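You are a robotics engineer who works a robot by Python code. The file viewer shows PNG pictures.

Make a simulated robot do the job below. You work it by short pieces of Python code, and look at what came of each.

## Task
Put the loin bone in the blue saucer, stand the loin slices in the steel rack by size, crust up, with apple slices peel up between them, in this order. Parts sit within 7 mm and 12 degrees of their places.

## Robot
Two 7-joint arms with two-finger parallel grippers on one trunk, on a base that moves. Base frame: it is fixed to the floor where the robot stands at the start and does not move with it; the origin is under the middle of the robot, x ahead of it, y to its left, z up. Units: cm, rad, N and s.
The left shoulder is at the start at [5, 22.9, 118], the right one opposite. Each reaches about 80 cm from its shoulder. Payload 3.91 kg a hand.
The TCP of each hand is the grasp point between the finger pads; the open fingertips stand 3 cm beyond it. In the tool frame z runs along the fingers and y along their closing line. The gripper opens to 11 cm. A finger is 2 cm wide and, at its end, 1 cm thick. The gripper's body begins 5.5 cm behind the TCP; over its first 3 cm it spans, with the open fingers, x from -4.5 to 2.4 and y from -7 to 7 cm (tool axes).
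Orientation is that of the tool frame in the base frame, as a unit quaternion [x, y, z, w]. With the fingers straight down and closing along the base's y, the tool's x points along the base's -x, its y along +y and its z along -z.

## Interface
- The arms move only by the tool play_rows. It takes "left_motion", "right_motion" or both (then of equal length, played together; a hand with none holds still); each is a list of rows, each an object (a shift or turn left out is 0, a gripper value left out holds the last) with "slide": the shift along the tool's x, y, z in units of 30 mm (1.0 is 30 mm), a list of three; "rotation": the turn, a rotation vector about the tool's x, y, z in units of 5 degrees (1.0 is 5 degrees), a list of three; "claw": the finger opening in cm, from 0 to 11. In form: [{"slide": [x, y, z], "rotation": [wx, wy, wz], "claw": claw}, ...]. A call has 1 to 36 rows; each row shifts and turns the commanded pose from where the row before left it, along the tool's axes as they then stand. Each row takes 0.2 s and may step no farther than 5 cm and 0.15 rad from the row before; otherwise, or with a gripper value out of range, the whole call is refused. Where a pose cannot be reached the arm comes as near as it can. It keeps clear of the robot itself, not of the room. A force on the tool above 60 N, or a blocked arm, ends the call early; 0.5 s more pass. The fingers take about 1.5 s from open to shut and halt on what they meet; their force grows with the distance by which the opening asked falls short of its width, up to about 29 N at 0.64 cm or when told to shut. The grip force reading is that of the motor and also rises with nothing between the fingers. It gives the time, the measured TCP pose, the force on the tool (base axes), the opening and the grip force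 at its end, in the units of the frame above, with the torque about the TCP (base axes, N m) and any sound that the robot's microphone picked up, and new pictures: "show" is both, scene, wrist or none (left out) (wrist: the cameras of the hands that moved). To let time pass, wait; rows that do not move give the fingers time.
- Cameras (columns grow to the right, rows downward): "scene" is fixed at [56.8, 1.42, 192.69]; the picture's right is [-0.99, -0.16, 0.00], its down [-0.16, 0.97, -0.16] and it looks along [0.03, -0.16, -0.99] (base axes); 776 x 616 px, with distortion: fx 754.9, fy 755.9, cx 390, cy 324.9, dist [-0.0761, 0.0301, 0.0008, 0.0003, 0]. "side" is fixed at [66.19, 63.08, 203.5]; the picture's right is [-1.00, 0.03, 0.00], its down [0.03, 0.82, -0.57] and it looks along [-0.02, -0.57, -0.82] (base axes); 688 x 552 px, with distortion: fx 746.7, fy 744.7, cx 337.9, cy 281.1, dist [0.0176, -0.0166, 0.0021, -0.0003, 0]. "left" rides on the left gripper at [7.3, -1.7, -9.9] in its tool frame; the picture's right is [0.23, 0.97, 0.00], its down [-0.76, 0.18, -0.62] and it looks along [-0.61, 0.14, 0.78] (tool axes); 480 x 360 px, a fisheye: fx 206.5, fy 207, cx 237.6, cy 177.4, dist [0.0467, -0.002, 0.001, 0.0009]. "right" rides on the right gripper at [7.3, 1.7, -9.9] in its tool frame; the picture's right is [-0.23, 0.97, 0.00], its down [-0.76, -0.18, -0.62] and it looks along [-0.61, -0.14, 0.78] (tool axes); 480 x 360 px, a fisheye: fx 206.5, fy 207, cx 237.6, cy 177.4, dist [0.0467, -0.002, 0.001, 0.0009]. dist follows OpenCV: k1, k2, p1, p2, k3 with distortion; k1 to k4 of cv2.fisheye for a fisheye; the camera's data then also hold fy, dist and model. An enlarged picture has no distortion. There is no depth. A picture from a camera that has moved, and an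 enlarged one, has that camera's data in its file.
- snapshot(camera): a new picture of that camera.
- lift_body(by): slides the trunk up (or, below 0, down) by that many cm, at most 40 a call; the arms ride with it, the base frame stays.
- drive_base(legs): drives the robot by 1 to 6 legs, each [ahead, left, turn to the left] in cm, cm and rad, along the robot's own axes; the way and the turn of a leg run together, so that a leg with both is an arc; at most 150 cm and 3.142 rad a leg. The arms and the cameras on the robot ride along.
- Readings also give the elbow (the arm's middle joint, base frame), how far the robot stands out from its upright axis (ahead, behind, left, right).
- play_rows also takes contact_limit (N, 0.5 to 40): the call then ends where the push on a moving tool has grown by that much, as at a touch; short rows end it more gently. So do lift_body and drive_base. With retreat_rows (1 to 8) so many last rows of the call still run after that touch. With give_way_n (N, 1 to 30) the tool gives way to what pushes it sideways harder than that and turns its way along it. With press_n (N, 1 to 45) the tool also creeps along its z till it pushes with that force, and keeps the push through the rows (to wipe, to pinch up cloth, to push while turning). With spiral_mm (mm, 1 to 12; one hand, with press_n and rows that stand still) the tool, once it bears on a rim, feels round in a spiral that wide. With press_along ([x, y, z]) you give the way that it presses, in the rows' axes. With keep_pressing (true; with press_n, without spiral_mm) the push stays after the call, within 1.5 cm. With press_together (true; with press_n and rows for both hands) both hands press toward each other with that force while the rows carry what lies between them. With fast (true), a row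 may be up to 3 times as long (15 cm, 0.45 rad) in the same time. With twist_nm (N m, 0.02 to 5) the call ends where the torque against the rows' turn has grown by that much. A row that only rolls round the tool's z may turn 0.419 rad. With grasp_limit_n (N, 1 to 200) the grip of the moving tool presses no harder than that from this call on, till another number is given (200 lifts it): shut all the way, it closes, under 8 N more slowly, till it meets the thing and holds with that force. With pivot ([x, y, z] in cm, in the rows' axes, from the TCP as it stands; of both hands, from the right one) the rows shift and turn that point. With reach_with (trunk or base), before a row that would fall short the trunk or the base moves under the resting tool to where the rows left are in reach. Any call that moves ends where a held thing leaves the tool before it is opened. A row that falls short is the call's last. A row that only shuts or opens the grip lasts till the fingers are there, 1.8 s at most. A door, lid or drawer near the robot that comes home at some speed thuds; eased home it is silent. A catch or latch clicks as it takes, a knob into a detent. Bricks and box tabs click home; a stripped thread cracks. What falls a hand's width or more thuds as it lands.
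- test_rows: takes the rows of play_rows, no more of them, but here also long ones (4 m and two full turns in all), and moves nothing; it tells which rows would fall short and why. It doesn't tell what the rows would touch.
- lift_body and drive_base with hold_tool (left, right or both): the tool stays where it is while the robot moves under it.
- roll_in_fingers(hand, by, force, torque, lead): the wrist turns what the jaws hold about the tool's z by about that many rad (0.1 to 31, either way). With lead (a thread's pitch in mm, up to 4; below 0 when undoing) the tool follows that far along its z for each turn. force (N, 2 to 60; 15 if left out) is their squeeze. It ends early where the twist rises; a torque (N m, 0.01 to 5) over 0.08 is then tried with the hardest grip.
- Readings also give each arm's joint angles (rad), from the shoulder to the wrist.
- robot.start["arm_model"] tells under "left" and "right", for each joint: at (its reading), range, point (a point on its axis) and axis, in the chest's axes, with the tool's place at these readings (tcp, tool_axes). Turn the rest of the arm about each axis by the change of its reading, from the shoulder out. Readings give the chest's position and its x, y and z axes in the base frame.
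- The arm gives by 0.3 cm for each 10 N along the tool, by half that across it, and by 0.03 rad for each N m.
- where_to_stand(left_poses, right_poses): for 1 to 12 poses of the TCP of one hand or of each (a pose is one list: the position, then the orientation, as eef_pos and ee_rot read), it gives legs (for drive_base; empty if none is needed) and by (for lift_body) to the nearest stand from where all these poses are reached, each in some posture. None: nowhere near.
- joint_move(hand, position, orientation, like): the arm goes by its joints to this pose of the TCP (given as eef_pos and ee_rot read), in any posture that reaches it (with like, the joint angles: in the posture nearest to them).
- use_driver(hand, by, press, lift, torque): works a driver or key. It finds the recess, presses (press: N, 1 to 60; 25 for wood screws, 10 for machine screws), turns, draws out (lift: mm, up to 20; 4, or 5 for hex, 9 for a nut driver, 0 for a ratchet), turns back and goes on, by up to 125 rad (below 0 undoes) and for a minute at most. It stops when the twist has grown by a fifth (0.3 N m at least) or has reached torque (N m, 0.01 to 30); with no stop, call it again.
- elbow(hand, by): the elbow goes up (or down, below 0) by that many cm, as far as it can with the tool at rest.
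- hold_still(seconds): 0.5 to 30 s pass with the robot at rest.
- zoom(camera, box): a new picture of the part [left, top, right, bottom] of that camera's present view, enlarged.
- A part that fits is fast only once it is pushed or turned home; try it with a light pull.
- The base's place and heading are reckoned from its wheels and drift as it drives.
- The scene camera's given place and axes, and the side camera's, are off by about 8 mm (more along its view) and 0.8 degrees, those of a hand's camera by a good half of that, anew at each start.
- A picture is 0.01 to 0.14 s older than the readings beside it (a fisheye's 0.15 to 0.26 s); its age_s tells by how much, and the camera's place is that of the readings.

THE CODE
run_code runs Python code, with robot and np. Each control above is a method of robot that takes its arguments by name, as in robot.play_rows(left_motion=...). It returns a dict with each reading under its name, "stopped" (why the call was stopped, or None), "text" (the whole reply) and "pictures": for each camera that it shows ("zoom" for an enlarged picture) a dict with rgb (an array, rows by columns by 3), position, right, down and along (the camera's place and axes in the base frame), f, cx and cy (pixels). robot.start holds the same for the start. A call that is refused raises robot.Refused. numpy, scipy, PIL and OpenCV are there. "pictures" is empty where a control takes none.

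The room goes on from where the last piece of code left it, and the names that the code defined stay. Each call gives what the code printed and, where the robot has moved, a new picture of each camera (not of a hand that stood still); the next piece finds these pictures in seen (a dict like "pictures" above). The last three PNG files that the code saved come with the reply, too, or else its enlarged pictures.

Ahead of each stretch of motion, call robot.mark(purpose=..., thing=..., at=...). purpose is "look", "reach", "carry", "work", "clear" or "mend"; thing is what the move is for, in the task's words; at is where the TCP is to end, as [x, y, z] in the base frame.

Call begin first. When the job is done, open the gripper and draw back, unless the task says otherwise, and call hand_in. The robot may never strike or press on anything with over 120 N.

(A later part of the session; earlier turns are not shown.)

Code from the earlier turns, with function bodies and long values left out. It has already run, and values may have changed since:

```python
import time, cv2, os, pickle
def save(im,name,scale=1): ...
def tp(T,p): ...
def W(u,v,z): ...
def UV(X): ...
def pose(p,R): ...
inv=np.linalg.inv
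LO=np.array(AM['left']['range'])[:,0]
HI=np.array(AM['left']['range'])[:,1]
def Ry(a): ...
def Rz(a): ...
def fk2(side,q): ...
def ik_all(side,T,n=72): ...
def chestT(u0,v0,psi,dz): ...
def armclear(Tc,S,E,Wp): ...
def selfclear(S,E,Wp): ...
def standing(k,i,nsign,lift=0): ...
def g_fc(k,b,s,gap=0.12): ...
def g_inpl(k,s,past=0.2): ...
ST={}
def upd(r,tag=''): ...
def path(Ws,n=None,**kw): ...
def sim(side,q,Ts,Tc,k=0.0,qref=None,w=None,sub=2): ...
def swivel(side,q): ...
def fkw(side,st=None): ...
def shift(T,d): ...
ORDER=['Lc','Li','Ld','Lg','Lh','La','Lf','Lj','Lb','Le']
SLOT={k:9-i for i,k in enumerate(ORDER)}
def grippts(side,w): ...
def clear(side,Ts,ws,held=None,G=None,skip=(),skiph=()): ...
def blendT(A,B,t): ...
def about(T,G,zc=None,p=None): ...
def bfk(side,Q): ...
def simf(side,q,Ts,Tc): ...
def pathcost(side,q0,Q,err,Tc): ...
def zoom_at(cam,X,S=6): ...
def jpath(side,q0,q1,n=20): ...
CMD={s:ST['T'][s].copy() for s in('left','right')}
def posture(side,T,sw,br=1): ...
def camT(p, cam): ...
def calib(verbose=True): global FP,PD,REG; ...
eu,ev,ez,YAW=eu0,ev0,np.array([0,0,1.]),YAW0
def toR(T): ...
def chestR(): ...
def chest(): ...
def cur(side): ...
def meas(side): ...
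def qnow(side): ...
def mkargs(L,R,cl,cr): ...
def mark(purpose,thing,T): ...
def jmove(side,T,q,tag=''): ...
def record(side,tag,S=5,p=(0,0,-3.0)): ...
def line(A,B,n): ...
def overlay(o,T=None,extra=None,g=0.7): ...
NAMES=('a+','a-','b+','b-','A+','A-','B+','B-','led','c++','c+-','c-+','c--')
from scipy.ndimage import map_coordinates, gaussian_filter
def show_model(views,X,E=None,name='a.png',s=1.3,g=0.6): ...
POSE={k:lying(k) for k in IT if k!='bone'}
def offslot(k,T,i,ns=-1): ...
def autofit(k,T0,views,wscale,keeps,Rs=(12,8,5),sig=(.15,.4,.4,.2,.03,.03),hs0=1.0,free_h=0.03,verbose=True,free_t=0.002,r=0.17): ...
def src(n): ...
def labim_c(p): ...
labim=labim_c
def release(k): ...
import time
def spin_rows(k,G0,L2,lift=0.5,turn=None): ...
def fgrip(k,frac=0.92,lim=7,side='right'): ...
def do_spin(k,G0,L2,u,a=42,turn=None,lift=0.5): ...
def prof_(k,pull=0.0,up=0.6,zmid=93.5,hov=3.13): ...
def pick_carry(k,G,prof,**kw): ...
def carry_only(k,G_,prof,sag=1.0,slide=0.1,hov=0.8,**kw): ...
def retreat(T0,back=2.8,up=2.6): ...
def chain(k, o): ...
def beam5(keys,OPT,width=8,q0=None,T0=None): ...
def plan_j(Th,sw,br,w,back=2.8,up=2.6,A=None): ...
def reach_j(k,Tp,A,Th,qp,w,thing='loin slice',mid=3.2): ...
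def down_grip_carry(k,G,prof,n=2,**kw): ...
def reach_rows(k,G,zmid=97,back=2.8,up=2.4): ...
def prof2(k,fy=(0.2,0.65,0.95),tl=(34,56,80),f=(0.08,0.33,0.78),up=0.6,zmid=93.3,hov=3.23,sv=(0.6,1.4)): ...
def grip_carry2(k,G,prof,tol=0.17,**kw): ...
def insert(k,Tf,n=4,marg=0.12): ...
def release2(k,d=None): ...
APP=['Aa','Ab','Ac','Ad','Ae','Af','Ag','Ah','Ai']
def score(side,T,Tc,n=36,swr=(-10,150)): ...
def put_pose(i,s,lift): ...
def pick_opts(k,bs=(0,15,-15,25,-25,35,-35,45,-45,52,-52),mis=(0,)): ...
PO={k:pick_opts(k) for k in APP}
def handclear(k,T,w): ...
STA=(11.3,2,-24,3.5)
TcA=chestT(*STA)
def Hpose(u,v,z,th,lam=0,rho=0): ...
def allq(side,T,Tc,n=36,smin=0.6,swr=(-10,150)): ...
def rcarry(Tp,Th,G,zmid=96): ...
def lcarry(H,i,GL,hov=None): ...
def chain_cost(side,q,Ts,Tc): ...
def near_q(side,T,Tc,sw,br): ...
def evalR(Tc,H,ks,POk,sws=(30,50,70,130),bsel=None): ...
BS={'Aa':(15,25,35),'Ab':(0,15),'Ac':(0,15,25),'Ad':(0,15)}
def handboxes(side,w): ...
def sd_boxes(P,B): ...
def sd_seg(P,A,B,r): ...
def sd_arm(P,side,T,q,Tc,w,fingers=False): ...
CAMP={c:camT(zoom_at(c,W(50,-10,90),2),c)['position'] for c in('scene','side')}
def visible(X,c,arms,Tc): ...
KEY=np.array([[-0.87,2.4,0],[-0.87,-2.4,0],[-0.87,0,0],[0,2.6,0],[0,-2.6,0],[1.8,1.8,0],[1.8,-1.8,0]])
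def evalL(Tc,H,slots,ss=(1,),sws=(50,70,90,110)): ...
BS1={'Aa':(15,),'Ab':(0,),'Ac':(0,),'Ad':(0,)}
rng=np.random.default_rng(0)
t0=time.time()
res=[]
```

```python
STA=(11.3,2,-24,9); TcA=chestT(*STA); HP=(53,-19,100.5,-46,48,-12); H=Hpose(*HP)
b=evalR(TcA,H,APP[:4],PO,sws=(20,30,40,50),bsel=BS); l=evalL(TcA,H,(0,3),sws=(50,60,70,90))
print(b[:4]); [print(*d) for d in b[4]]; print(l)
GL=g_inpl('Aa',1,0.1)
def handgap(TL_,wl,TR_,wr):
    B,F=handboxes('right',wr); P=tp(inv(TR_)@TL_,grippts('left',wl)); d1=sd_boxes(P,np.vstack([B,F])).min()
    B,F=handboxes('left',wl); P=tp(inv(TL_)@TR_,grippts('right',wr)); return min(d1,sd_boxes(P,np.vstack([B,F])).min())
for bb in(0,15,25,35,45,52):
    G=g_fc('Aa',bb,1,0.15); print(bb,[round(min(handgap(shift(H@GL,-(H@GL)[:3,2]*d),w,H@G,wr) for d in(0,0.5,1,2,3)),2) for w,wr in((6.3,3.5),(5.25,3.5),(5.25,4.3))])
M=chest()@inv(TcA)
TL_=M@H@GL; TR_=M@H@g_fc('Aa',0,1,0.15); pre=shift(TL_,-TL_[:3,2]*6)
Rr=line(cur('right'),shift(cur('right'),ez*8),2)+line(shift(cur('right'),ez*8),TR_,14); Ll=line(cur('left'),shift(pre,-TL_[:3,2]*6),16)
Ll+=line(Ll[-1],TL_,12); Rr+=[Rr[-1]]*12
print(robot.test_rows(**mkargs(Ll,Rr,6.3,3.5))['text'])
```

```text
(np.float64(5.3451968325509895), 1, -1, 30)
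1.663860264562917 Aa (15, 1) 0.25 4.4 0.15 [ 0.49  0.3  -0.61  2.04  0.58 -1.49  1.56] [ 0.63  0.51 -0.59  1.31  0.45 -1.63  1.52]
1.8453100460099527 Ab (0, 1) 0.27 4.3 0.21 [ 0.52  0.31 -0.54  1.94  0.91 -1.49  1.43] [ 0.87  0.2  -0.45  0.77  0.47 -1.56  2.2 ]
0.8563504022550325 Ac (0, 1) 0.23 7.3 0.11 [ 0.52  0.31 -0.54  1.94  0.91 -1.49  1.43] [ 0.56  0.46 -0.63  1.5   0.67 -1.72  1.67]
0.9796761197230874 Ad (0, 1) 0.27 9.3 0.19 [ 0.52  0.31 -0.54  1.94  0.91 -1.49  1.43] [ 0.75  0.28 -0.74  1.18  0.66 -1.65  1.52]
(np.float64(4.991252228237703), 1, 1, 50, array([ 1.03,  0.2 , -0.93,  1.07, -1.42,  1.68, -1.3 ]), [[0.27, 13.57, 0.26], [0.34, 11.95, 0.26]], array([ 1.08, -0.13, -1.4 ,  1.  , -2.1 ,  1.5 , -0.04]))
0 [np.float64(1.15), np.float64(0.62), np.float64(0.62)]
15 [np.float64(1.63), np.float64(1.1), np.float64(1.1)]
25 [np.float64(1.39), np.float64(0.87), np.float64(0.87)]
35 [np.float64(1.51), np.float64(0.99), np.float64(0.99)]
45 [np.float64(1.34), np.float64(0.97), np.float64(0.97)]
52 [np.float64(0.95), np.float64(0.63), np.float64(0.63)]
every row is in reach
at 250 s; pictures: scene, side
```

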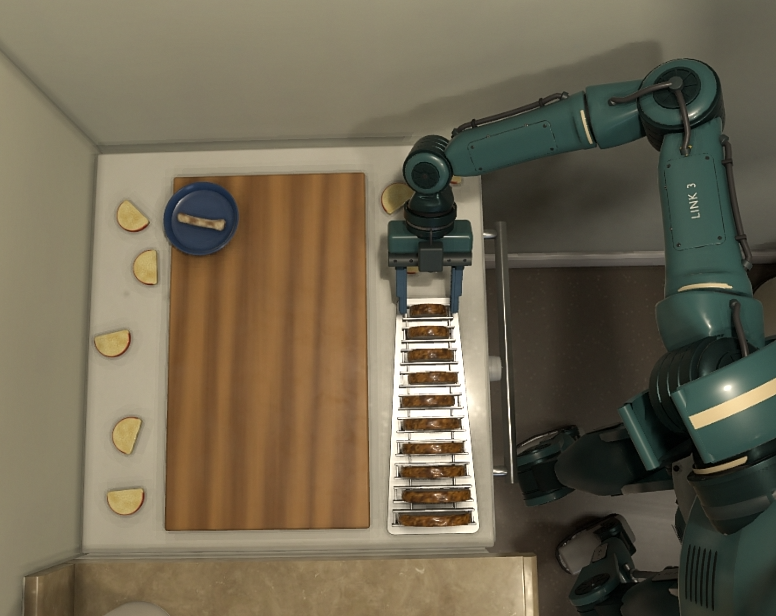

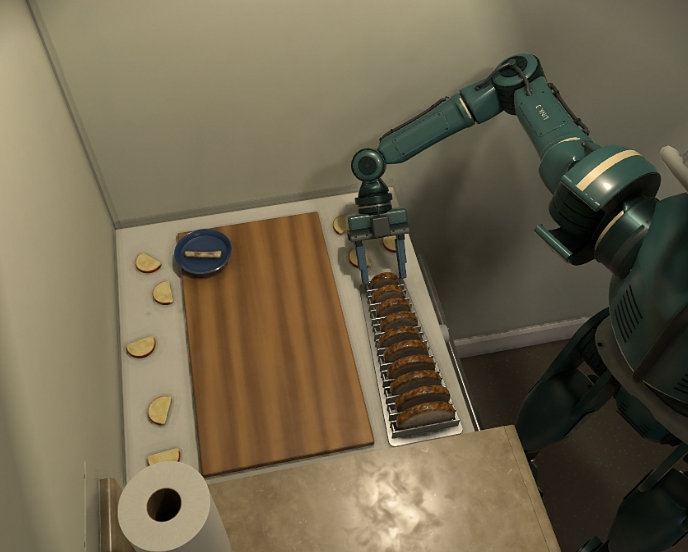

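```python
def fitA(k,T0=None,show=False,S=6,keeps=None):
    global labim
    labim=labim_a
    try:
        T0=POSE[k] if T0 is None else T0
        V=(camT(zoom_at('scene',T0[:3,3],S),'scene'),camT(zoom_at('side',T0[:3,3],S),'side'))
        Tf,X,E,hs=autofit(k,T0,V,1.0,keeps or [lambda P:np.ones(len(P),bool)]*2,Rs=(8,5,4),sig=(.4,.4,.02,.001,.001,.1),free_h=0.005,r=0.22)
        if show: show_model(V,X,E)
        ang=np.degrees(np.arctan2(Tf[:3,0]@ev,Tf[:3,0]@eu)); print(' ',k,UV(Tf[:3,3]).round(2),round(ang,1)); return pose([*Tf[:2,3],T0[2,3]],Rz(YAW+np.radians(ang)))
    finally: labim=labim_c
def labim_a(p):
    if '_laba' not in p:
        f=np.log(p['rgb'].astype(np.float32)+6); c=gaussian_filter(f[...,0]-f[...,2],0.9); p['_laba']=np.stack([np.clip(c,0.25,0.6),0*c,0*c],-1)
    return p['_laba']
def stand_path(s0,s1,n=14): return [chestT(*(np.array(s0)*(1-t)+np.array(s1)*t)) for t in np.arange(1,n+1)/n]
def sim_hold(side,q,T,Tcs):
    out=[]
    for Tc in Tcs: a=sim(side,q,[T],Tc)[0]; q=a[0]; out.append((q,a[1][0],a[3],a[4],np.minimum(q-LO,HI-q).min()))
    return out
S0=(11.4,6.1,24.4,3.56); S1=(11.4,6.1,24.4,9)
k='Aa'
for bb in(15,22):
  G=g_fc(k,bb,1,0.15); Tp=POSE[k]@G
  for sw in(30,50,70,90):
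    q=near_q('right',Tp,chest(),sw,-1)
    if q is None: print(bb,sw,None); continue
    S,E,Wp,_,_=bfk('right',q[None]); print(bb,sw,q.round(2),'clear %.1f self %.1f'%(armclear(chest(),S,E,Wp)[0],selfclear(S,E,Wp)[0]))
    Ts=path(rcarry(Tp,H@G,G))
    q1=sim('right',q,[shift(Tp,ez*0.01)],chest())[0][0]
    for f in(0.55,1.0):
        Tm=Ts[int(f*len(Ts))-1]; o1=sim('right',q1,path([shift(Tp,ez*5.44),Tm]),chestT(*S1)); o2=sim_hold('right',o1[-1][0],Tm,stand_path(S1,STA))
        print('     f',f,UV(Tm[:3,3]).round(0),'q',o1[-1][0].round(2),'self %.1f'%min(a[4] for a in o1),'-> ',o2[-1][0].round(2),'sw %.0f'%swivel('right',o2[-1][0]),'err %.2f clear %.1f self %.1f m %.2f'%(max(a[1] for a in o2),min(a[2] for a in o2),min(a[3] for a in o2),min(a[4] for a in o2)))
```

```text
15 30 [-0.35  0.43  1.17  1.8   0.29 -1.87  1.01] clear 4.4 self 17.5
     f 0.55 [ 49. -37.  99.] q [-0.3   0.25  1.22  2.24  0.56 -1.98  1.  ] self 13.0 ->  [ 0.45  0.16 -0.18  1.83  0.24 -1.91  1.23] sw 13 err 0.00 clear 13.3 self 13.4 m 0.02
     f 1.0 [ 52. -20. 103.] q [-0.14 -0.02  1.04  2.49  0.71 -1.84  0.92] self 5.5 ->  [ 0.25 -0.24 -0.21  2.04  0.19 -1.72  0.99] sw -11 err 1.72 clear 15.2 self 1.7 m 0.02
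15 50 [-0.62  0.54  1.08  1.8   0.57 -1.75  1.27] clear 4.4 self 20.9
     f 0.55 [ 49. -37.  99.] q [-0.59  0.36  1.15  2.24  0.78 -1.79  1.25] self 16.7 ->  [ 0.51  0.38 -0.39  1.83  0.49 -1.83  1.47] sw 30 err 0.00 clear 8.5 self 17.7 m 0.17
     f 1.0 [ 52. -20. 103.] q [-0.45  0.19  0.92  2.49  0.86 -1.57  1.19] self 11.5 ->  [ 0.35  0.06 -0.41  2.04  0.42 -1.62  1.31] sw 11 err 1.72 clear 19.0 self 10.0 m 0.02
15 70 [-0.9   0.68  1.02  1.8   0.8  -1.57  1.48] clear 4.4 self 24.6
     f 0.55 [ 49. -37.  99.] q [-0.9   0.49  1.12  2.24  0.94 -1.54  1.46] self 21.3 ->  [ 0.65  0.59 -0.64  1.83  0.71 -1.69  1.68] sw 48 err 0.00 clear -0.0 self 22.6 m 0.27
     f 1.0 [ 52. -20. 103.] q [-0.74  0.41  0.87  2.49  0.93 -1.28  1.42] self 18.4 ->  [ 0.49  0.3  -0.61  2.04  0.58 -1.49  1.56] sw 30 err 1.72 clear 8.8 self 16.0 m 0.02
15 90 [ 1.93  2.32 -2.13  1.8   1.   -1.36  1.65] clear 4.4 self 27.7
     f 0.55 [ 49. -37.  99.] q [ 1.92  2.52 -2.01  2.24  1.06 -1.28  1.63] self 25.1 ->  [ 1.88  0.7  -2.31  1.83  1.35 -0.81  2.2 ] sw 121 err 0.00 clear -3.1 self 26.4 m 0.06
     f 1.0 [ 52. -20. 103.] q [ 2.06  2.49 -2.24  2.49  0.93 -0.96  1.68] self 22.6 ->  [ 1.88  0.51 -2.25  2.04  0.73 -0.54  2.77] sw 120 err 1.72 clear -1.2 self 18.8 m 0.02
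22 30 [-0.35  0.38  1.12  1.86  0.17 -1.81  1.02] clear 6.7 self 16.4
     f 0.55 [ 49. -35. 100.] q [-0.28  0.18  1.17  2.35  0.43 -1.94  0.99] self 11.1 ->  [ 0.4   0.07 -0.19  1.91  0.05 -1.89  1.18] sw 8 err 0.00 clear 16.7 self 11.1 m 0.04
     f 1.0 [ 52. -20. 103.] q [-0.17 -0.04  0.96  2.46  0.56 -1.67  0.91] self 4.9 ->  [ 0.19 -0.28 -0.26  2.08  0.03 -1.65  0.99] sw -13 err 4.21 clear 16.0 self -0.2 m 0.04
22 50 [-0.62  0.51  1.03  1.86  0.43 -1.73  1.3 ] clear 6.7 self 20.2
     f 0.55 [ 49. -35. 100.] q [-0.59  0.32  1.09  2.35  0.65 -1.76  1.29] self 15.8 ->  [ 0.49  0.33 -0.42  1.91  0.33 -1.84  1.48] sw 28 err 0.00 clear 9.9 self 16.8 m 0.15
     f 1.0 [ 52. -20. 103.] q [-0.46  0.19  0.84  2.46  0.68 -1.46  1.21] self 11.4 ->  [ 0.31  0.02 -0.45  2.08  0.23 -1.61  1.32] sw 9 err 4.21 clear 19.6 self 8.3 m 0.04
22 70 [-0.89  0.66  0.96  1.86  0.65 -1.58  1.54] clear 6.7 self 24.2
     f 0.55 [ 49. -35. 100.] q [-0.89  0.47  1.07  2.35  0.8  -1.54  1.54] self 20.8 ->  [ 0.63  0.54 -0.66  1.91  0.56 -1.73  1.72] sw 46 err 0.00 clear 1.1 self 22.2 m 0.17
     f 1.0 [ 52. -20. 103.] q [-0.72  0.43  0.77  2.46  0.73 -1.22  1.49] self 18.6 ->  [ 0.44  0.25 -0.63  2.08  0.38 -1.52  1.58] sw 27 err 4.21 clear 10.6 self 14.1 m 0.04
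22 90 [ 1.94  2.32 -2.18  1.86  0.84 -1.39  1.75] clear 5.0 self 27.7
     f 0.55 [ 49. -35. 100.] q [ 1.93  2.52 -2.05  2.35  0.88 -1.31  1.75] self 24.8 ->  [ 1.88  0.66 -2.29  1.91  1.16 -0.9   2.41] sw 120 err 0.00 clear -2.7 self 25.5 m 0.06
     f 1.0 [ 52. -20. 103.] q [ 2.11  2.44 -2.35  2.46  0.7  -0.97  1.82] self 22.8 ->  [ 1.86  0.47 -2.23  2.08  0.62 -0.73  2.9 ] sw 119 err 4.21 clear -0.5 self 16.6 m 0.02
at 250 s; pictures: none, as the robot has not moved
```

```python
A=retreat(cur('right'),2.0,5.0); qa=sim('right',qnow('right'),line(cur('right'),A,3),chest())[-1][0]; print(qa.round(2))
Tad=POSE['Ad']@g_fc('Ad',0,1,0.15)
for p in[(56,-30,98),(60,-24,98),(64,-18,98),(66,-10,98),(66,0,99)]:
    Tm=pose(W(*p),Rz(np.radians(15))@Tad[:3,:3])
    for sw in(45,60):
        q=near_q('right',Tm,chest(),sw,-1)
        if q is None: print(p,sw,None); continue
        Tj=jpath('right',qa,q,25); Q=qa+(q-qa)*np.linspace(0,1,25)[:,None]; S,E,Wp,P,R=bfk('right',Q); U=np.array([UV(T[:3,3]) for T in Tj])
        T2=shift(Tm,ez*5.44); o2=sim_hold('right',q,T2,stand_path(S1,STA))
        print(p,sw,q.round(2),'arm %.1f'%armclear(chest(),S,E,Wp).min(),clear('right',Tj[1:],6)[:2],U[::6].round(0).tolist())
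        print('      hold ->',o2[-1][0].round(2),'sw %.0f'%swivel('right',o2[-1][0]),'err %.2f clear %.1f self %.1f m %.2f'%(max(a[1] for a in o2),min(a[2] for a in o2),min(a[3] for a in o2),min(a[4] for a in o2)))
```

```text
[ 1.72  2.17 -1.99  1.78  2.24 -1.34 -1.71]
(56, -30, 98) 45 None
(56, -30, 98) 60 [-0.51  0.98  0.78  2.03  1.17 -1.94  1.58] arm 3.0 [((5.77, 22), 'Le'), ((6.8, 21), 'Lb')] [[50.0, -30.0, 97.0], [56.0, -29.0, 103.0], [60.0, -21.0, 103.0], [60.0, -19.0, 101.0], [56.0, -30.0, 98.0]]
      hold -> [ 1.06  0.27 -0.86  1.33  0.92 -1.92  1.5 ] sw 49 err 0.00 clear 2.2 self 22.3 m 0.04
(60, -24, 98) 45 None
(60, -24, 98) 60 [-0.15  1.07  0.38  1.98  1.17 -1.93  1.75] arm 3.0 [((5.85, 0), 'Le'), ((6.33, 23), 'Lb')] [[50.0, -30.0, 97.0], [56.0, -30.0, 102.0], [60.0, -23.0, 103.0], [62.0, -19.0, 101.0], [60.0, -24.0, 98.0]]
      hold -> [ 1.14  0.08 -0.92  1.13  0.89 -1.87  1.53] sw 48 err 0.00 clear 7.2 self 19.7 m 0.03
(64, -18, 98) 45 None
(64, -18, 98) 60 [ 0.29  1.07 -0.08  1.87  1.16 -1.92  1.87] arm 3.0 [((5.59, 0), 'Le'), ((7.12, 0), 'Lb')] [[50.0, -30.0, 97.0], [56.0, -30.0, 101.0], [61.0, -25.0, 102.0], [64.0, -19.0, 101.0], [64.0, -18.0, 98.0]]
      hold -> [ 1.23 -0.15 -0.95  0.8   0.85 -1.77  1.51] sw 48 err 0.00 clear 11.7 self 16.4 m 0.03
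(66, -10, 98) 45 None
(66, -10, 98) 60 [ 0.65  0.97 -0.48  1.79  1.15 -1.9   2.04] arm 3.0 [((5.32, 0), 'Le'), ((6.81, 0), 'Lb')] [[50.0, -30.0, 97.0], [56.0, -29.0, 100.0], [62.0, -24.0, 101.0], [65.0, -16.0, 100.0], [66.0, -10.0, 98.0]]
      hold -> [ 1.46 -0.38 -1.49  0.44  1.42 -1.53  1.56] sw 82 err 0.33 clear 16.4 self 12.8 m 0.02
(66, 0, 99) 45 None
(66, 0, 99) 60 [ 0.93  0.78 -0.78  1.71  1.15 -1.91  2.24] arm 3.0 [((5.15, 0), 'Le'), ((5.44, 23), 'room')] [[50.0, -30.0, 97.0], [57.0, -28.0, 99.0], [63.0, -21.0, 100.0], [66.0, -10.0, 100.0], [66.0, 0.0, 99.0]]
      hold -> [ 1.56 -0.32 -1.7   0.83  1.65 -1.46  1.88] sw 97 err 5.79 clear 17.2 self 13.9 m 0.08
at 250 s; pictures: none, as the robot has not moved
```

```python
Tc1=chestT(*S1); qa=qnow('right'); chest_=chest
POSE_=dict(POSE)
for p,tilt in[((58,-27,97),0),((58,-27,97),15),((61,-23,97),0),((61,-23,97),15),((56,-31,96),10)]:
    Tm=pose(W(*p),Rz(YAW+np.radians(15))@Ry(-np.radians(tilt))@Rz(-YAW)@Tad[:3,:3])
    for sw in(45,55,65):
        q=near_q('right',Tm,Tc1,sw,-1)
        if q is None: print(p,tilt,sw,None); continue
        Q=qa+(q-qa)*np.linspace(0,1,25)[:,None]; Tj=[Tc1@fk2('right',x)[0] for x in Q]; S,E,Wp,P,R=bfk('right',Q); U=np.array([UV(T[:3,3]) for T in Tj])
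        o2=sim_hold('right',q,Tm,stand_path(S1,STA)); o3=sim('right',o2[-1][0],path([Tm,shift(Tad,ez*3),Tad]),TcA)
        print(p,tilt,UV(Tm[:3,2]).round(1),sw,q.round(2),'arm %.1f'%armclear(Tc1,S,E,Wp).min(),clear('right',Tj[1:],6)[:1],U[::6].round(0).tolist())
        print('      hold ->',o2[-1][0].round(2),'sw %.0f'%swivel('right',o2[-1][0]),'err %.2f clear %.1f self %.1f m %.2f'%(max(a[1] for a in o2),min(a[2] for a in o2),min(a[3] for a in o2),min(a[4] for a in o2)),'Ad',o3[-1][0].round(2),'sw %.0f'%swivel('right',o3[-1][0]),round(o3[-1][3],1))
```

```text
(58, -27, 97) 0 [ 0.  0. -1.] 45 [-0.29  0.79  0.55  1.96  0.9  -1.94  1.51] arm 3.4 [((4.65, 0), 'Le')] [[51.0, -28.0, 96.0], [58.0, -27.0, 102.0], [63.0, -18.0, 103.0], [63.0, -15.0, 101.0], [58.0, -27.0, 97.0]]
      hold -> [ 0.91  0.08 -0.72  1.18  0.62 -1.86  1.38] sw 35 err 0.00 clear 9.8 self 17.6 m 0.04 Ad [ 0.72  0.24 -0.65  1.18  0.58 -1.68  1.48] sw 36 11.8
(58, -27, 97) 0 [ 0.  0. -1.] 55 [-0.41  0.92  0.54  1.96  1.02 -1.82  1.59] arm 3.3 [((4.62, 0), 'Le')] [[51.0, -28.0, 96.0], [57.0, -28.0, 102.0], [61.0, -19.0, 102.0], [62.0, -16.0, 100.0], [58.0, -27.0, 97.0]]
      hold -> [ 0.95  0.12 -0.81  1.18  0.72 -1.82  1.43] sw 41 err 0.00 clear 6.9 self 18.7 m 0.10 Ad [ 0.76  0.28 -0.75  1.18  0.67 -1.65  1.52] sw 42 10.5
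(58, -27, 97) 0 [ 0.  0. -1.] 65 [-0.54  1.04  0.55  1.96  1.13 -1.69  1.66] arm 3.3 [((4.6, 0), 'Le')] [[51.0, -28.0, 96.0], [57.0, -28.0, 102.0], [61.0, -21.0, 101.0], [61.0, -17.0, 99.0], [58.0, -27.0, 97.0]]
      hold -> [ 0.98  0.15 -0.88  1.18  0.79 -1.79  1.46] sw 45 err 0.00 clear 4.6 self 19.5 m 0.15 Ad [ 0.8   0.32 -0.84  1.18  0.74 -1.61  1.56] sw 47 9.5
(58, -27, 97) 15 [ 0.2  0.1 -1. ] 45 [-0.34  0.57  0.72  2.1   0.77 -1.8   1.35] arm 3.4 [((4.39, 23), 'Le')] [[51.0, -28.0, 96.0], [60.0, -24.0, 103.0], [63.0, -11.0, 104.0], [64.0, -9.0, 103.0], [58.0, -27.0, 97.0]]
      hold -> [ 0.72  0.12 -0.56  1.43  0.51 -1.73  1.33] sw 26 err 0.00 clear 12.1 self 16.1 m 0.20 Ad [ 0.68  0.18 -0.54  1.18  0.46 -1.72  1.41] sw 28 13.5
(58, -27, 97) 15 [ 0.2  0.1 -1. ] 55 [-0.59  0.8   0.7   2.1   0.96 -1.56  1.54] arm 3.3 [((4.39, 23), 'Le')] [[51.0, -28.0, 96.0], [58.0, -26.0, 102.0], [61.0, -14.0, 101.0], [62.0, -11.0, 99.0], [58.0, -27.0, 97.0]]
      hold -> [ 0.82  0.24 -0.76  1.43  0.7  -1.64  1.46] sw 40 err 0.00 clear 5.1 self 19.3 m 0.34 Ad [ 0.76  0.28 -0.76  1.18  0.67 -1.64  1.53] sw 42 10.4
(58, -27, 97) 15 [ 0.2  0.1 -1. ] 65 [-0.74  0.91  0.72  2.1   1.04 -1.43  1.63] arm 3.3 [((4.39, 23), 'Le')] [[51.0, -28.0, 96.0], [58.0, -26.0, 101.0], [61.0, -16.0, 100.0], [60.0, -13.0, 98.0], [58.0, -27.0, 97.0]]
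      hold -> [ 0.86  0.28 -0.84  1.43  0.77 -1.59  1.51] sw 45 err 0.00 clear 2.3 self 20.5 m 0.39 Ad [ 0.8   0.32 -0.85  1.18  0.75 -1.61  1.57] sw 48 9.3
(61, -23, 97) 0 [ 0.  0. -1.] 45 [-0.11  0.84  0.34  1.91  0.9  -1.93  1.61] arm 3.4 [((4.55, 0), 'Le')] [[51.0, -28.0, 96.0], [58.0, -28.0, 102.0], [63.0, -19.0, 103.0], [64.0, -15.0, 101.0], [61.0, -23.0, 97.0]]
      hold -> [ 0.99 -0.05 -0.76  0.99  0.61 -1.79  1.4 ] sw 35 err 0.00 clear 12.1 self 16.0 m 0.04 Ad [ 0.73  0.24 -0.67  1.18  0.59 -1.68  1.48] sw 37 11.6
(61, -23, 97) 0 [ 0.  0. -1.] 55 [-0.18  0.97  0.29  1.91  1.03 -1.81  1.7 ] arm 3.3 [((4.51, 0), 'Le')] [[51.0, -28.0, 96.0], [57.0, -28.0, 102.0], [62.0, -21.0, 102.0], [63.0, -16.0, 100.0], [61.0, -23.0, 97.0]]
      hold -> [ 1.02 -0.02 -0.84  0.99  0.69 -1.76  1.44] sw 40 err 0.00 clear 9.6 self 16.8 m 0.10 Ad [ 0.76  0.28 -0.76  1.18  0.67 -1.64  1.53] sw 42 10.4
(61, -23, 97) 0 [ 0.  0. -1.] 65 [-0.26  1.11  0.25  1.91  1.14 -1.68  1.77] arm 3.3 [((4.47, 0), 'Le')] [[51.0, -28.0, 96.0], [57.0, -29.0, 101.0], [61.0, -23.0, 102.0], [62.0, -18.0, 100.0], [61.0, -23.0, 97.0]]
      hold -> [ 1.04  0.   -0.9   0.99  0.76 -1.74  1.46] sw 44 err 0.00 clear 7.6 self 17.4 m 0.14 Ad [ 0.79  0.31 -0.83  1.18  0.73 -1.62  1.56] sw 46 9.6
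(61, -23, 97) 15 [ 0.2  0.1 -1. ] 45 [-0.22  0.63  0.54  2.06  0.74 -1.79  1.47] arm 3.4 [((4.57, 0), 'Le')] [[51.0, -28.0, 96.0], [59.0, -25.0, 102.0], [64.0, -13.0, 103.0], [65.0, -9.0, 102.0], [61.0, -23.0, 97.0]]
      hold -> [ 0.79  0.01 -0.63  1.29  0.48 -1.67  1.38] sw 26 err 0.00 clear 13.8 self 14.9 m 0.20 Ad [ 0.69  0.19 -0.56  1.18  0.48 -1.71  1.42] sw 30 13.2
(61, -23, 97) 15 [ 0.2  0.1 -1. ] 55 [-0.42  0.89  0.49  2.06  0.93 -1.57  1.67] arm 3.3 [((4.48, 0), 'Le')] [[51.0, -28.0, 96.0], [58.0, -27.0, 101.0], [62.0, -17.0, 101.0], [63.0, -12.0, 99.0], [61.0, -23.0, 97.0]]
      hold -> [ 0.88  0.11 -0.8   1.29  0.66 -1.6   1.49] sw 38 err 0.00 clear 7.5 self 17.5 m 0.33 Ad [ 0.76  0.28 -0.76  1.18  0.67 -1.64  1.53] sw 42 10.4
(61, -23, 97) 15 [ 0.2  0.1 -1. ] 65 [-0.54  1.02  0.49  2.06  1.02 -1.44  1.76] arm 3.3 [((4.45, 0), 'Le')] [[51.0, -28.0, 96.0], [57.0, -28.0, 101.0], [61.0, -19.0, 100.0], [62.0, -14.0, 98.0], [61.0, -23.0, 97.0]]
      hold -> [ 0.91  0.14 -0.87  1.29  0.72 -1.57  1.53] sw 43 err 0.00 clear 5.0 self 18.5 m 0.38 Ad [ 0.8   0.32 -0.84  1.18  0.74 -1.61  1.56] sw 47 9.4
(56, -31, 96) 10 [ 0.2  0.  -1. ] 45 [-0.38  0.56  0.82  2.03  0.78 -1.86  1.22] arm 3.4 [((4.72, 23), 'Le')] [[51.0, -28.0, 96.0], [60.0, -24.0, 103.0], [64.0, -12.0, 104.0], [65.0, -11.0, 103.0], [56.0, -31.0, 96.0]]
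      hold -> [ 0.71  0.17 -0.51  1.41  0.51 -1.79  1.25] sw 26 err 0.00 clear 11.2 self 17.0 m 0.14 Ad [ 0.67  0.16 -0.5   1.18  0.43 -1.73  1.39] sw 26 14.0
(56, -31, 96) 10 [ 0.2  0.  -1. ] 55 [-0.64  0.76  0.79  2.03  0.99 -1.63  1.42] arm 3.4 [((3.77, 22), 'Le')] [[51.0, -28.0, 96.0], [59.0, -26.0, 102.0], [62.0, -15.0, 101.0], [62.0, -13.0, 99.0], [56.0, -31.0, 96.0]]
      hold -> [ 0.81  0.29 -0.72  1.41  0.72 -1.7   1.39] sw 40 err 0.00 clear 4.3 self 20.3 m 0.28 Ad [ 0.75  0.27 -0.74  1.18  0.65 -1.65  1.52] sw 41 10.7
(56, -31, 96) 10 [ 0.2  0.  -1. ] 65 [-0.79  0.86  0.8   2.03  1.08 -1.5   1.49] arm 3.3 [((3.14, 22), 'Le')] [[51.0, -28.0, 96.0], [58.0, -26.0, 101.0], [61.0, -16.0, 100.0], [60.0, -14.0, 97.0], [56.0, -31.0, 96.0]]
      hold -> [ 0.85  0.34 -0.81  1.41  0.8  -1.65  1.43] sw 46 err 0.00 clear 1.4 self 21.4 m 0.34 Ad [ 0.79  0.31 -0.83  1.18  0.74 -1.62  1.56] sw 47 9.5
at 250 s; pictures: none, as the robot has not moved
```

```python
def lift(by,**kw):
    z0=ST['chest position'][2]; r=upd(robot.lift_body(by=by,**kw),'lift'); dz=ST['chest position'][2]-z0; held=kw.get('hold_tool')
    for s in('left','right'):
        if held not in(s,'both'): CMD[s]=shift(CMD[s],ez*dz)
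    print('lift',round(dz,2),r['stopped'],[(s,(meas(s)[:3,3]-cur(s)[:3,3]).round(2)) for s in('left','right')]); return r
STA=(10.9,2,-24,9); TcA=chestT(*STA)
Tm=pose(W(61,-23,98),Rz(YAW+np.radians(15))@Ry(-np.radians(10))@Rz(-YAW)@Tad[:3,:3])
mark('clear','loin slice',shift(cur('right'),ez*5.2)); r=lift(round(126.95-UV(chest()[:3,3])[2],1))
q=posture('right',Tm,52,-1); qa=qnow('right'); Tj=jpath('right',qa,q,25); Q=qa+(q-qa)*np.linspace(0,1,25)[:,None]; S,E,Wp,P,R=bfk('right',Q)
c=clear('right',Tj[1:],6); ac=armclear(chest(),S,E,Wp).min(); print(q.round(2),ac,c,np.array([UV(T[:3,3]) for T in Tj[::4]]).round(0).tolist())
if not r['stopped'] and c[0][0][0]>3.5 and ac>2.8:
    mark('reach','apple slice',Tm); jmove('right',Tm,q,'ready')
```

```text
lift 5.55 None [('left', array([ 0.09,  0.01, -0.11])), ('right', array([ 0.11, -0.05, -0.04]))]
[-0.22  0.84  0.41  2.01  0.9  -1.77  1.63] 3.0061300426199082 [((4.83, 0), 'Le'), ((6.09, 0), 'Lb'), ((6.77, 0), 'rack'), ((6.94, 23), 'Lj')] [[50.0, -29.0, 96.0], [55.0, -30.0, 100.0], [59.0, -25.0, 102.0], [62.0, -19.0, 103.0], [63.0, -14.0, 102.0], [63.0, -15.0, 100.0], [61.0, -23.0, 98.0]]
right err [-0.013 -0.039 -0.016] [ 0.16 -0.14 -0.11] [-0.26   0.901  0.401  2.007  0.949 -1.71   1.667] sw 56 t 256.4 None
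at 256 s; pictures: scene, right, left, side
```

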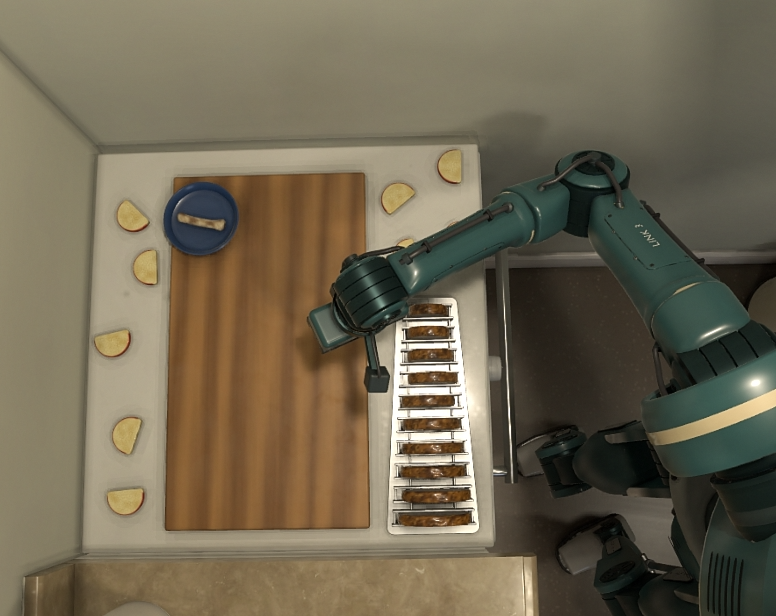

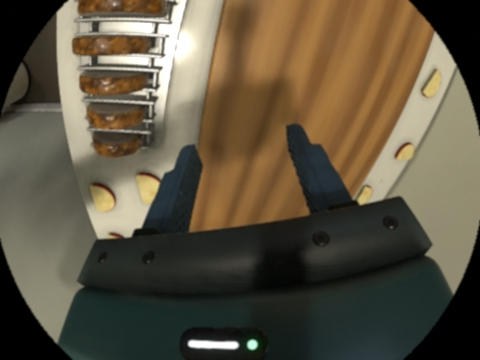

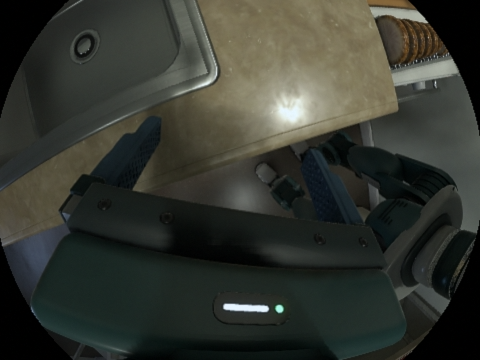

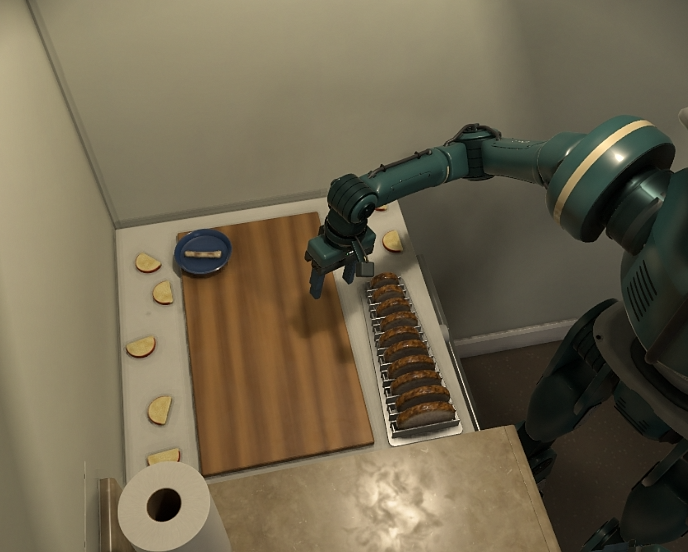

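```python
def fit_standing(k,show=False):
    T0=POSE[k]; V=(camT(zoom_at('scene',T0[:3,3],6),'scene'),camT(zoom_at('side',T0[:3,3],6),'side')); best=None
    keeps=[lambda P:(P[:,0]>-0.3),lambda P:(P[:,0]>0.6)]
    for du in(-0.38,0,0.38):
        out=autofit(k,shift(standing(k,SLOT[k],-1),eu*du),V,1.0,keeps,Rs=(7,5,3),hs0=1.0,free_h=0.004,sig=(.05,.3,.15,.002,.03,.02),verbose=False)
        if best is None or autofit.score>best[0]: best=(autofit.score,out)
    Tf,X,E,hs=best[1]
    if show: show_model(V,X,E)
    print(k,best[0],sum(map(len,E)),end=' '); offslot(k,Tf,SLOT[k]); return Tf
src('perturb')
FS={k:fit_standing(k,k=='La') for k in ORDER[::-1]}
for k in ['Aa','Ab','Ae','Af','Ag','Ah','Ai']: POSE[k]=fitA(k)
```

```text
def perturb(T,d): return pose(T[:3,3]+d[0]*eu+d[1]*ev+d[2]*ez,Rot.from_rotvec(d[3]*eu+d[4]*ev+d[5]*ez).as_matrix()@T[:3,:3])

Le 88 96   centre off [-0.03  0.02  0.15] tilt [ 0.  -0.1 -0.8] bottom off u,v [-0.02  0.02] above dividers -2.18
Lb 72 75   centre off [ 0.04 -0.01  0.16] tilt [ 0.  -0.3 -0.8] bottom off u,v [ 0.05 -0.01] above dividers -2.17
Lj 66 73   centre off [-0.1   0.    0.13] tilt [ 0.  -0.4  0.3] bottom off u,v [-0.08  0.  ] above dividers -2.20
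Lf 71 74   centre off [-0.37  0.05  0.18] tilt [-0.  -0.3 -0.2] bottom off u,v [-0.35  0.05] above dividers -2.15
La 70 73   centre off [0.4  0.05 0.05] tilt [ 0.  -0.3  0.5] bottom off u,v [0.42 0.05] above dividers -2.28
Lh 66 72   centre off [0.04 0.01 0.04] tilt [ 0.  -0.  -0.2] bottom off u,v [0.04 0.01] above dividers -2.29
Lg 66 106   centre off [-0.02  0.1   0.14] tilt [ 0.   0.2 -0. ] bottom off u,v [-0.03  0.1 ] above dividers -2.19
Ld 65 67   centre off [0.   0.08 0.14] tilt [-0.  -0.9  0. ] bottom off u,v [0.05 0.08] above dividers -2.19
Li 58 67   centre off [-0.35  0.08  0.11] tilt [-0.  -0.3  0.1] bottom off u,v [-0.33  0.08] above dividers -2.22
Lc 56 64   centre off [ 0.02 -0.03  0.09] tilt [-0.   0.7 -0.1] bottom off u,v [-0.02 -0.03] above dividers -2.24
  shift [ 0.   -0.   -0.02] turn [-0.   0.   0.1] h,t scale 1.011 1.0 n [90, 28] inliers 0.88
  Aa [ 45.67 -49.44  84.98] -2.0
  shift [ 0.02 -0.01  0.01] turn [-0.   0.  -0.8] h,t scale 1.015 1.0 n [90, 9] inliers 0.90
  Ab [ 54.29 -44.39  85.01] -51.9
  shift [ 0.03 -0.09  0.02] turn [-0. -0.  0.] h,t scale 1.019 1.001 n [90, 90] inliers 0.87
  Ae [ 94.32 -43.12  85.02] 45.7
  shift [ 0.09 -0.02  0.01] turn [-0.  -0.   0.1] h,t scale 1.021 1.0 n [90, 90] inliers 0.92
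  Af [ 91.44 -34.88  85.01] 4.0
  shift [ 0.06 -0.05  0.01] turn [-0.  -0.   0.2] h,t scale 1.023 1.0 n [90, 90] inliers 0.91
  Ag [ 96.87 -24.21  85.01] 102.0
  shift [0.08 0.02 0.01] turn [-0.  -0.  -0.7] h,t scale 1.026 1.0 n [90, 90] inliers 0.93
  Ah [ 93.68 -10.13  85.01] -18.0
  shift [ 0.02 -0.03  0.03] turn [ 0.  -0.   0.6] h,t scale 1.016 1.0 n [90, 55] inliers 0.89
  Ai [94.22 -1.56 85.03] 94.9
at 256 s; pictures: a.png
```

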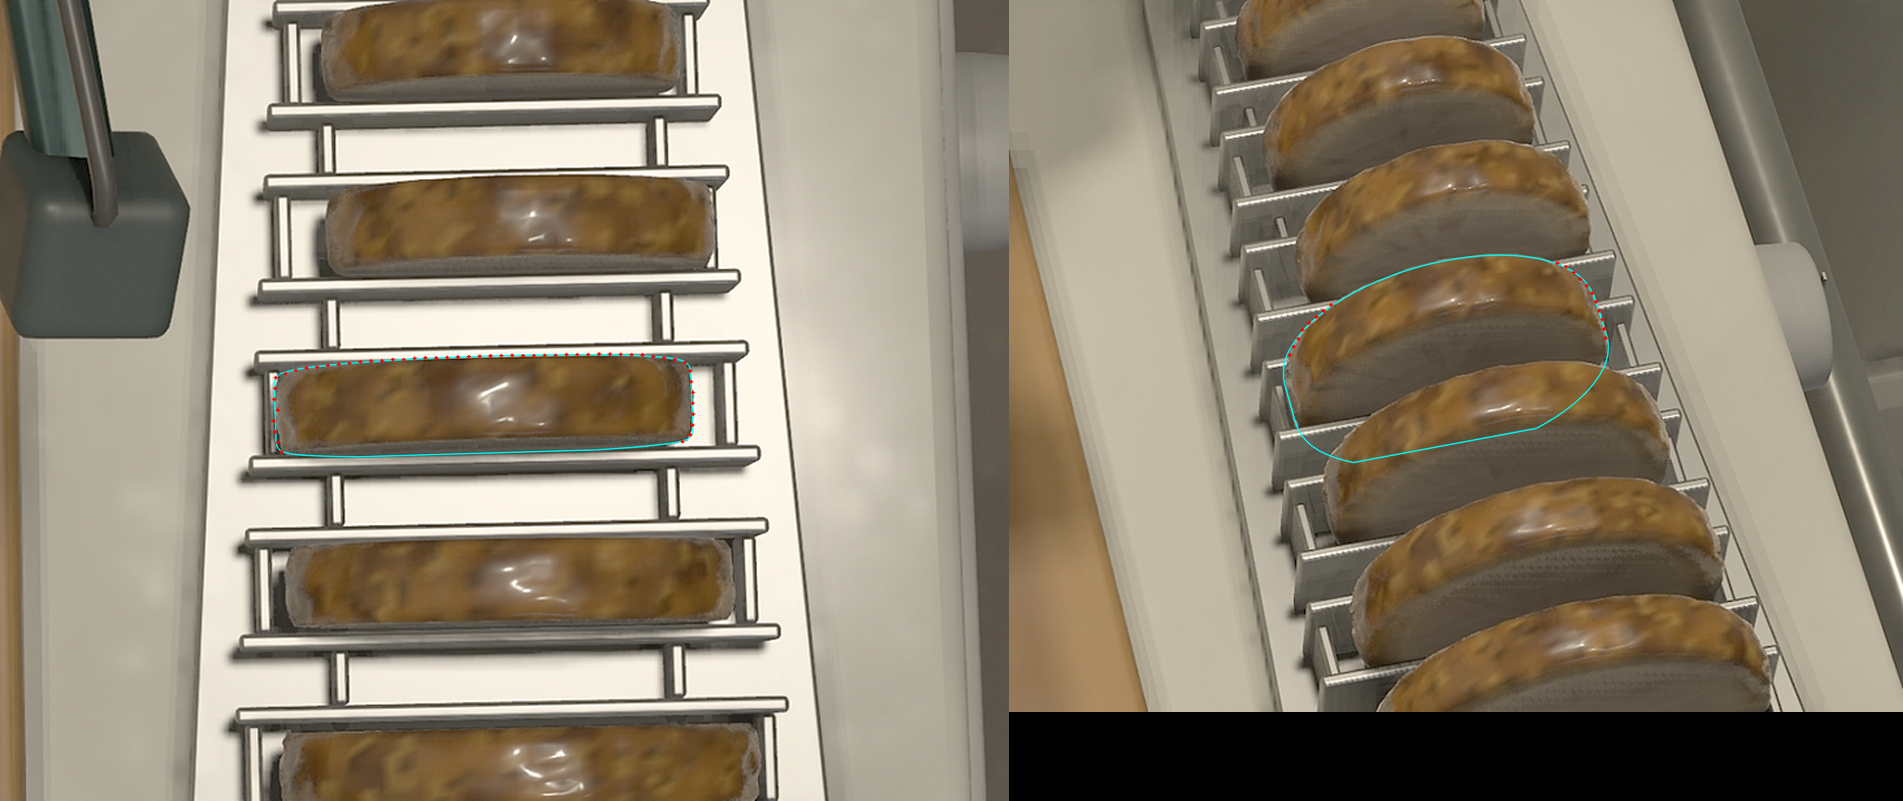

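```python
for k in FS: POSE[k]=pose([*FS[k][:2,3],standing(k,SLOT[k],-1,0.08)[2,3]],standing(k,SLOT[k],-1)[:3,:3])
def leg_rel(u,v,psi):
    C=chest(); h=np.arctan2(C[1,0],C[0,0]); d=Rz(-h)[:2,:2]@(W(u,v,0)[:2]-C[:2,3]); th=YAW+np.radians(psi)-h
    a,b=np.sin(th)/th,(1-np.cos(th))/th; l=np.linalg.solve([[a,-b],[b,a]],d); return [float(l[0]),float(l[1]),float(th)]
STA=(10.6,2,-24,9); TcA=chestT(*STA); leg=leg_rel(*STA[:3]); print(leg, ST['robot x, y, heading'],ST['chest position'])
C=chest(); print(UV(C[:3,3]),np.degrees(np.arctan2(C[1,0],C[0,0])-YAW))
o2=sim_hold('right',qnow('right'),cur('right'),stand_path((11.4,6.1,24.4,9),STA)); print(o2[-1][0].round(2),min(a[2] for a in o2),min(a[4] for a in o2))
def drive(legs,**kw):
    Lrel=inv(chestR())@CMD['left']; Rrel=inv(chestR())@CMD['right']
    r=upd(robot.drive_base(legs=legs,**kw),'drive'); print(r['text'][:1500]); return r,Lrel,Rrel
mark('reach','apple slice',cur('right'))
r,Lrel,Rrel=drive([leg],hold_tool='right')
```

```text
[-0.7597767148998189, -4.200221382717108, -0.8238543271028409] [9.94, 7.91, 0.593] [10.13, 8.03, 127.31]
[ 11.367   6.077 127.005] 23.203375876583173
[ 0.94  0.05 -0.79  1.17  0.66 -1.68  1.46] 8.918014828191808 0.2166945671911471
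t: 263.4
left_eef_pos: [51.84, 12.66, 106.63]
left_ee_rot: [0.818, -0.53, 0.189, 0.121]
left_contact_force: [-0.6, 1.1, -0.2]
left_torque: [0.01, -0.03, -0.01]
left_width: 11.0
left_finger_force: 0.0
left_joint angles: [1.609, 1.164, -1.749, 2.293, -1.765, 1.012, 0.244]
left_elbow: [40.11, 49.14, 127.4]
right_eef_pos: [64.6, -10.96, 98.24]
right_ee_rot: [0.459, 0.884, 0.069, 0.051]
right_contact_force: [-0.7, -0.5, 0.2]
right_torque: [-0.02, -0.06, -0.01]
right_width: 6.13
right_finger_force: 0.0
right_joint angles: [0.934, 0.03, -0.764, 1.162, 0.63, -1.688, 1.438]
right_elbow: [35.35, -24.96, 110.1]
trunk travel left (down, up): [-49.2, 1.1]
robot x, y, heading: [10.38, 3.73, -0.224]
stands out: [61.0, 29.5, 56.8, 29.5]
chest position: [10.32, 3.93, 127.26]
chest axes: [[0.9744, -0.2247, -0.0001], [0.2247, 0.9744, -0.0001], [0.0001, 0.0001, 1.0]]
stops so far: 1
at 263 s; pictures: scene, right, left, side
```

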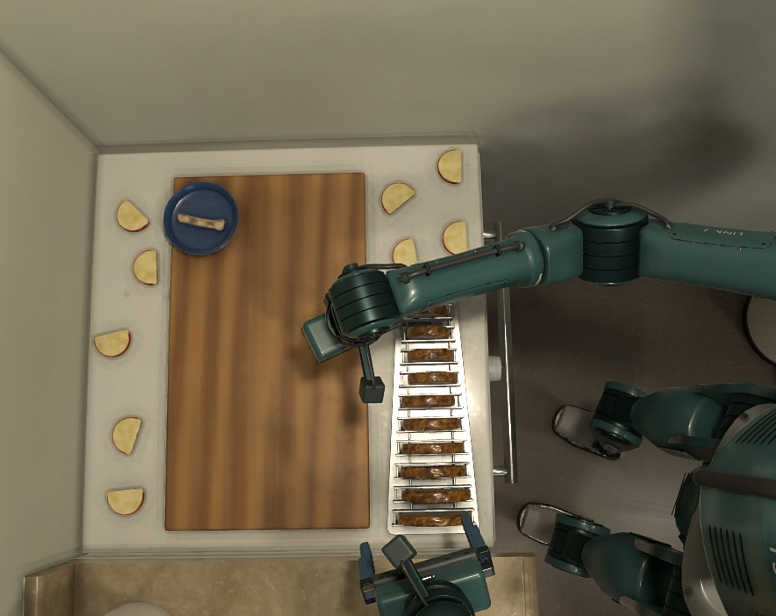

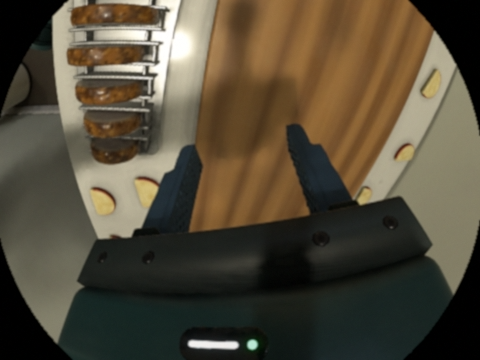

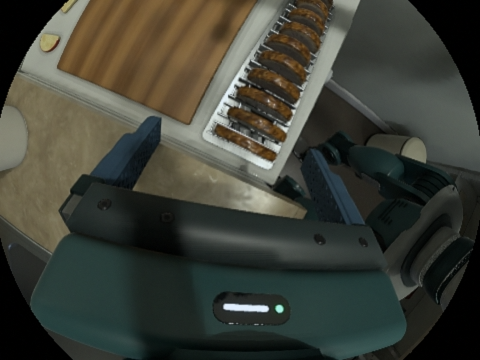

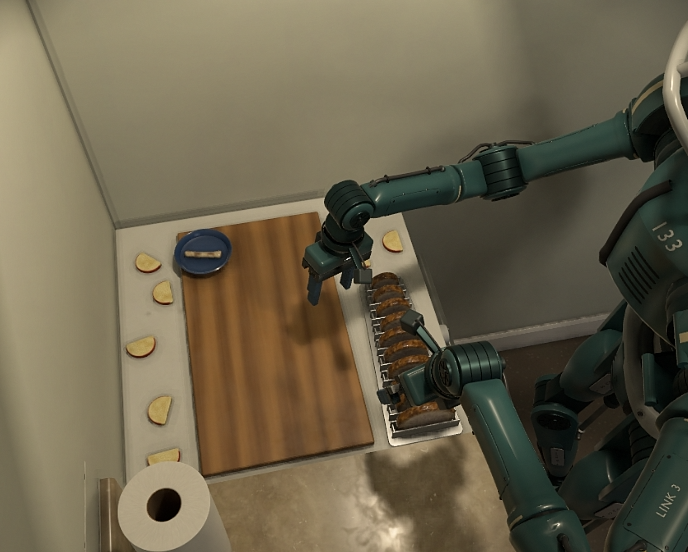

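```python
upd(robot.hold_still(seconds=0.5),'settle'); print(ST['robot x, y, heading'],ST['chest position'],ST['right_eef_pos'],ST['left_eef_pos'])
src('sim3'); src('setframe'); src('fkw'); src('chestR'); print(NAMES,FP.round(3))
EPOCH=2; REG=(REG[0],np.vstack([REG[1],REG[1][-1]]))
CMD['left']=chestR()@Lrel; CMD['right']=toR(meas('right'))
print((ST['T']['left'][:3,3]-CMD['left'][:3,3]).round(2),(fkw('left')[:3,3]-ST['T']['left'][:3,3]).round(2),(fkw('right')[:3,3]-ST['T']['right'][:3,3]).round(2))
oR=record('right','after drive 2 R',5,p=(0,0,-4)); oL=record('left','after drive 2 L',5,p=(0,0,-4))
def big(o,g=0.6,**kw): return cv2.resize(overlay(o,g=g,**kw),None,fx=1.3,fy=1.3,interpolation=cv2.INTER_CUBIC)
save(big(oR),'a.png'); save(big(oL),'b.png')
```

```text
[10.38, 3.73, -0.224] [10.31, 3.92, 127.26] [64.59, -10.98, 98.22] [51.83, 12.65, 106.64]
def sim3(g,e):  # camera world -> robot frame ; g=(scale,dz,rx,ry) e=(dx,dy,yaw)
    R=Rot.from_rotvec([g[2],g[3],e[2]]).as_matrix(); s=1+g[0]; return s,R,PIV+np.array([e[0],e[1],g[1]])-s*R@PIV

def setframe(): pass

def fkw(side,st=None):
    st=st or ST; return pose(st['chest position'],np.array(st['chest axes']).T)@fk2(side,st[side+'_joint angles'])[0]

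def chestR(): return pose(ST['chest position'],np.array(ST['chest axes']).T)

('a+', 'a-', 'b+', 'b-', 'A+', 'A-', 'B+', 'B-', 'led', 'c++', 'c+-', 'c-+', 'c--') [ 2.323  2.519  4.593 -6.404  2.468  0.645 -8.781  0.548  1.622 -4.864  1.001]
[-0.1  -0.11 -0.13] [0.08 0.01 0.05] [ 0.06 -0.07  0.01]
at 264 s; pictures: scene, side, a.png, b.png
```

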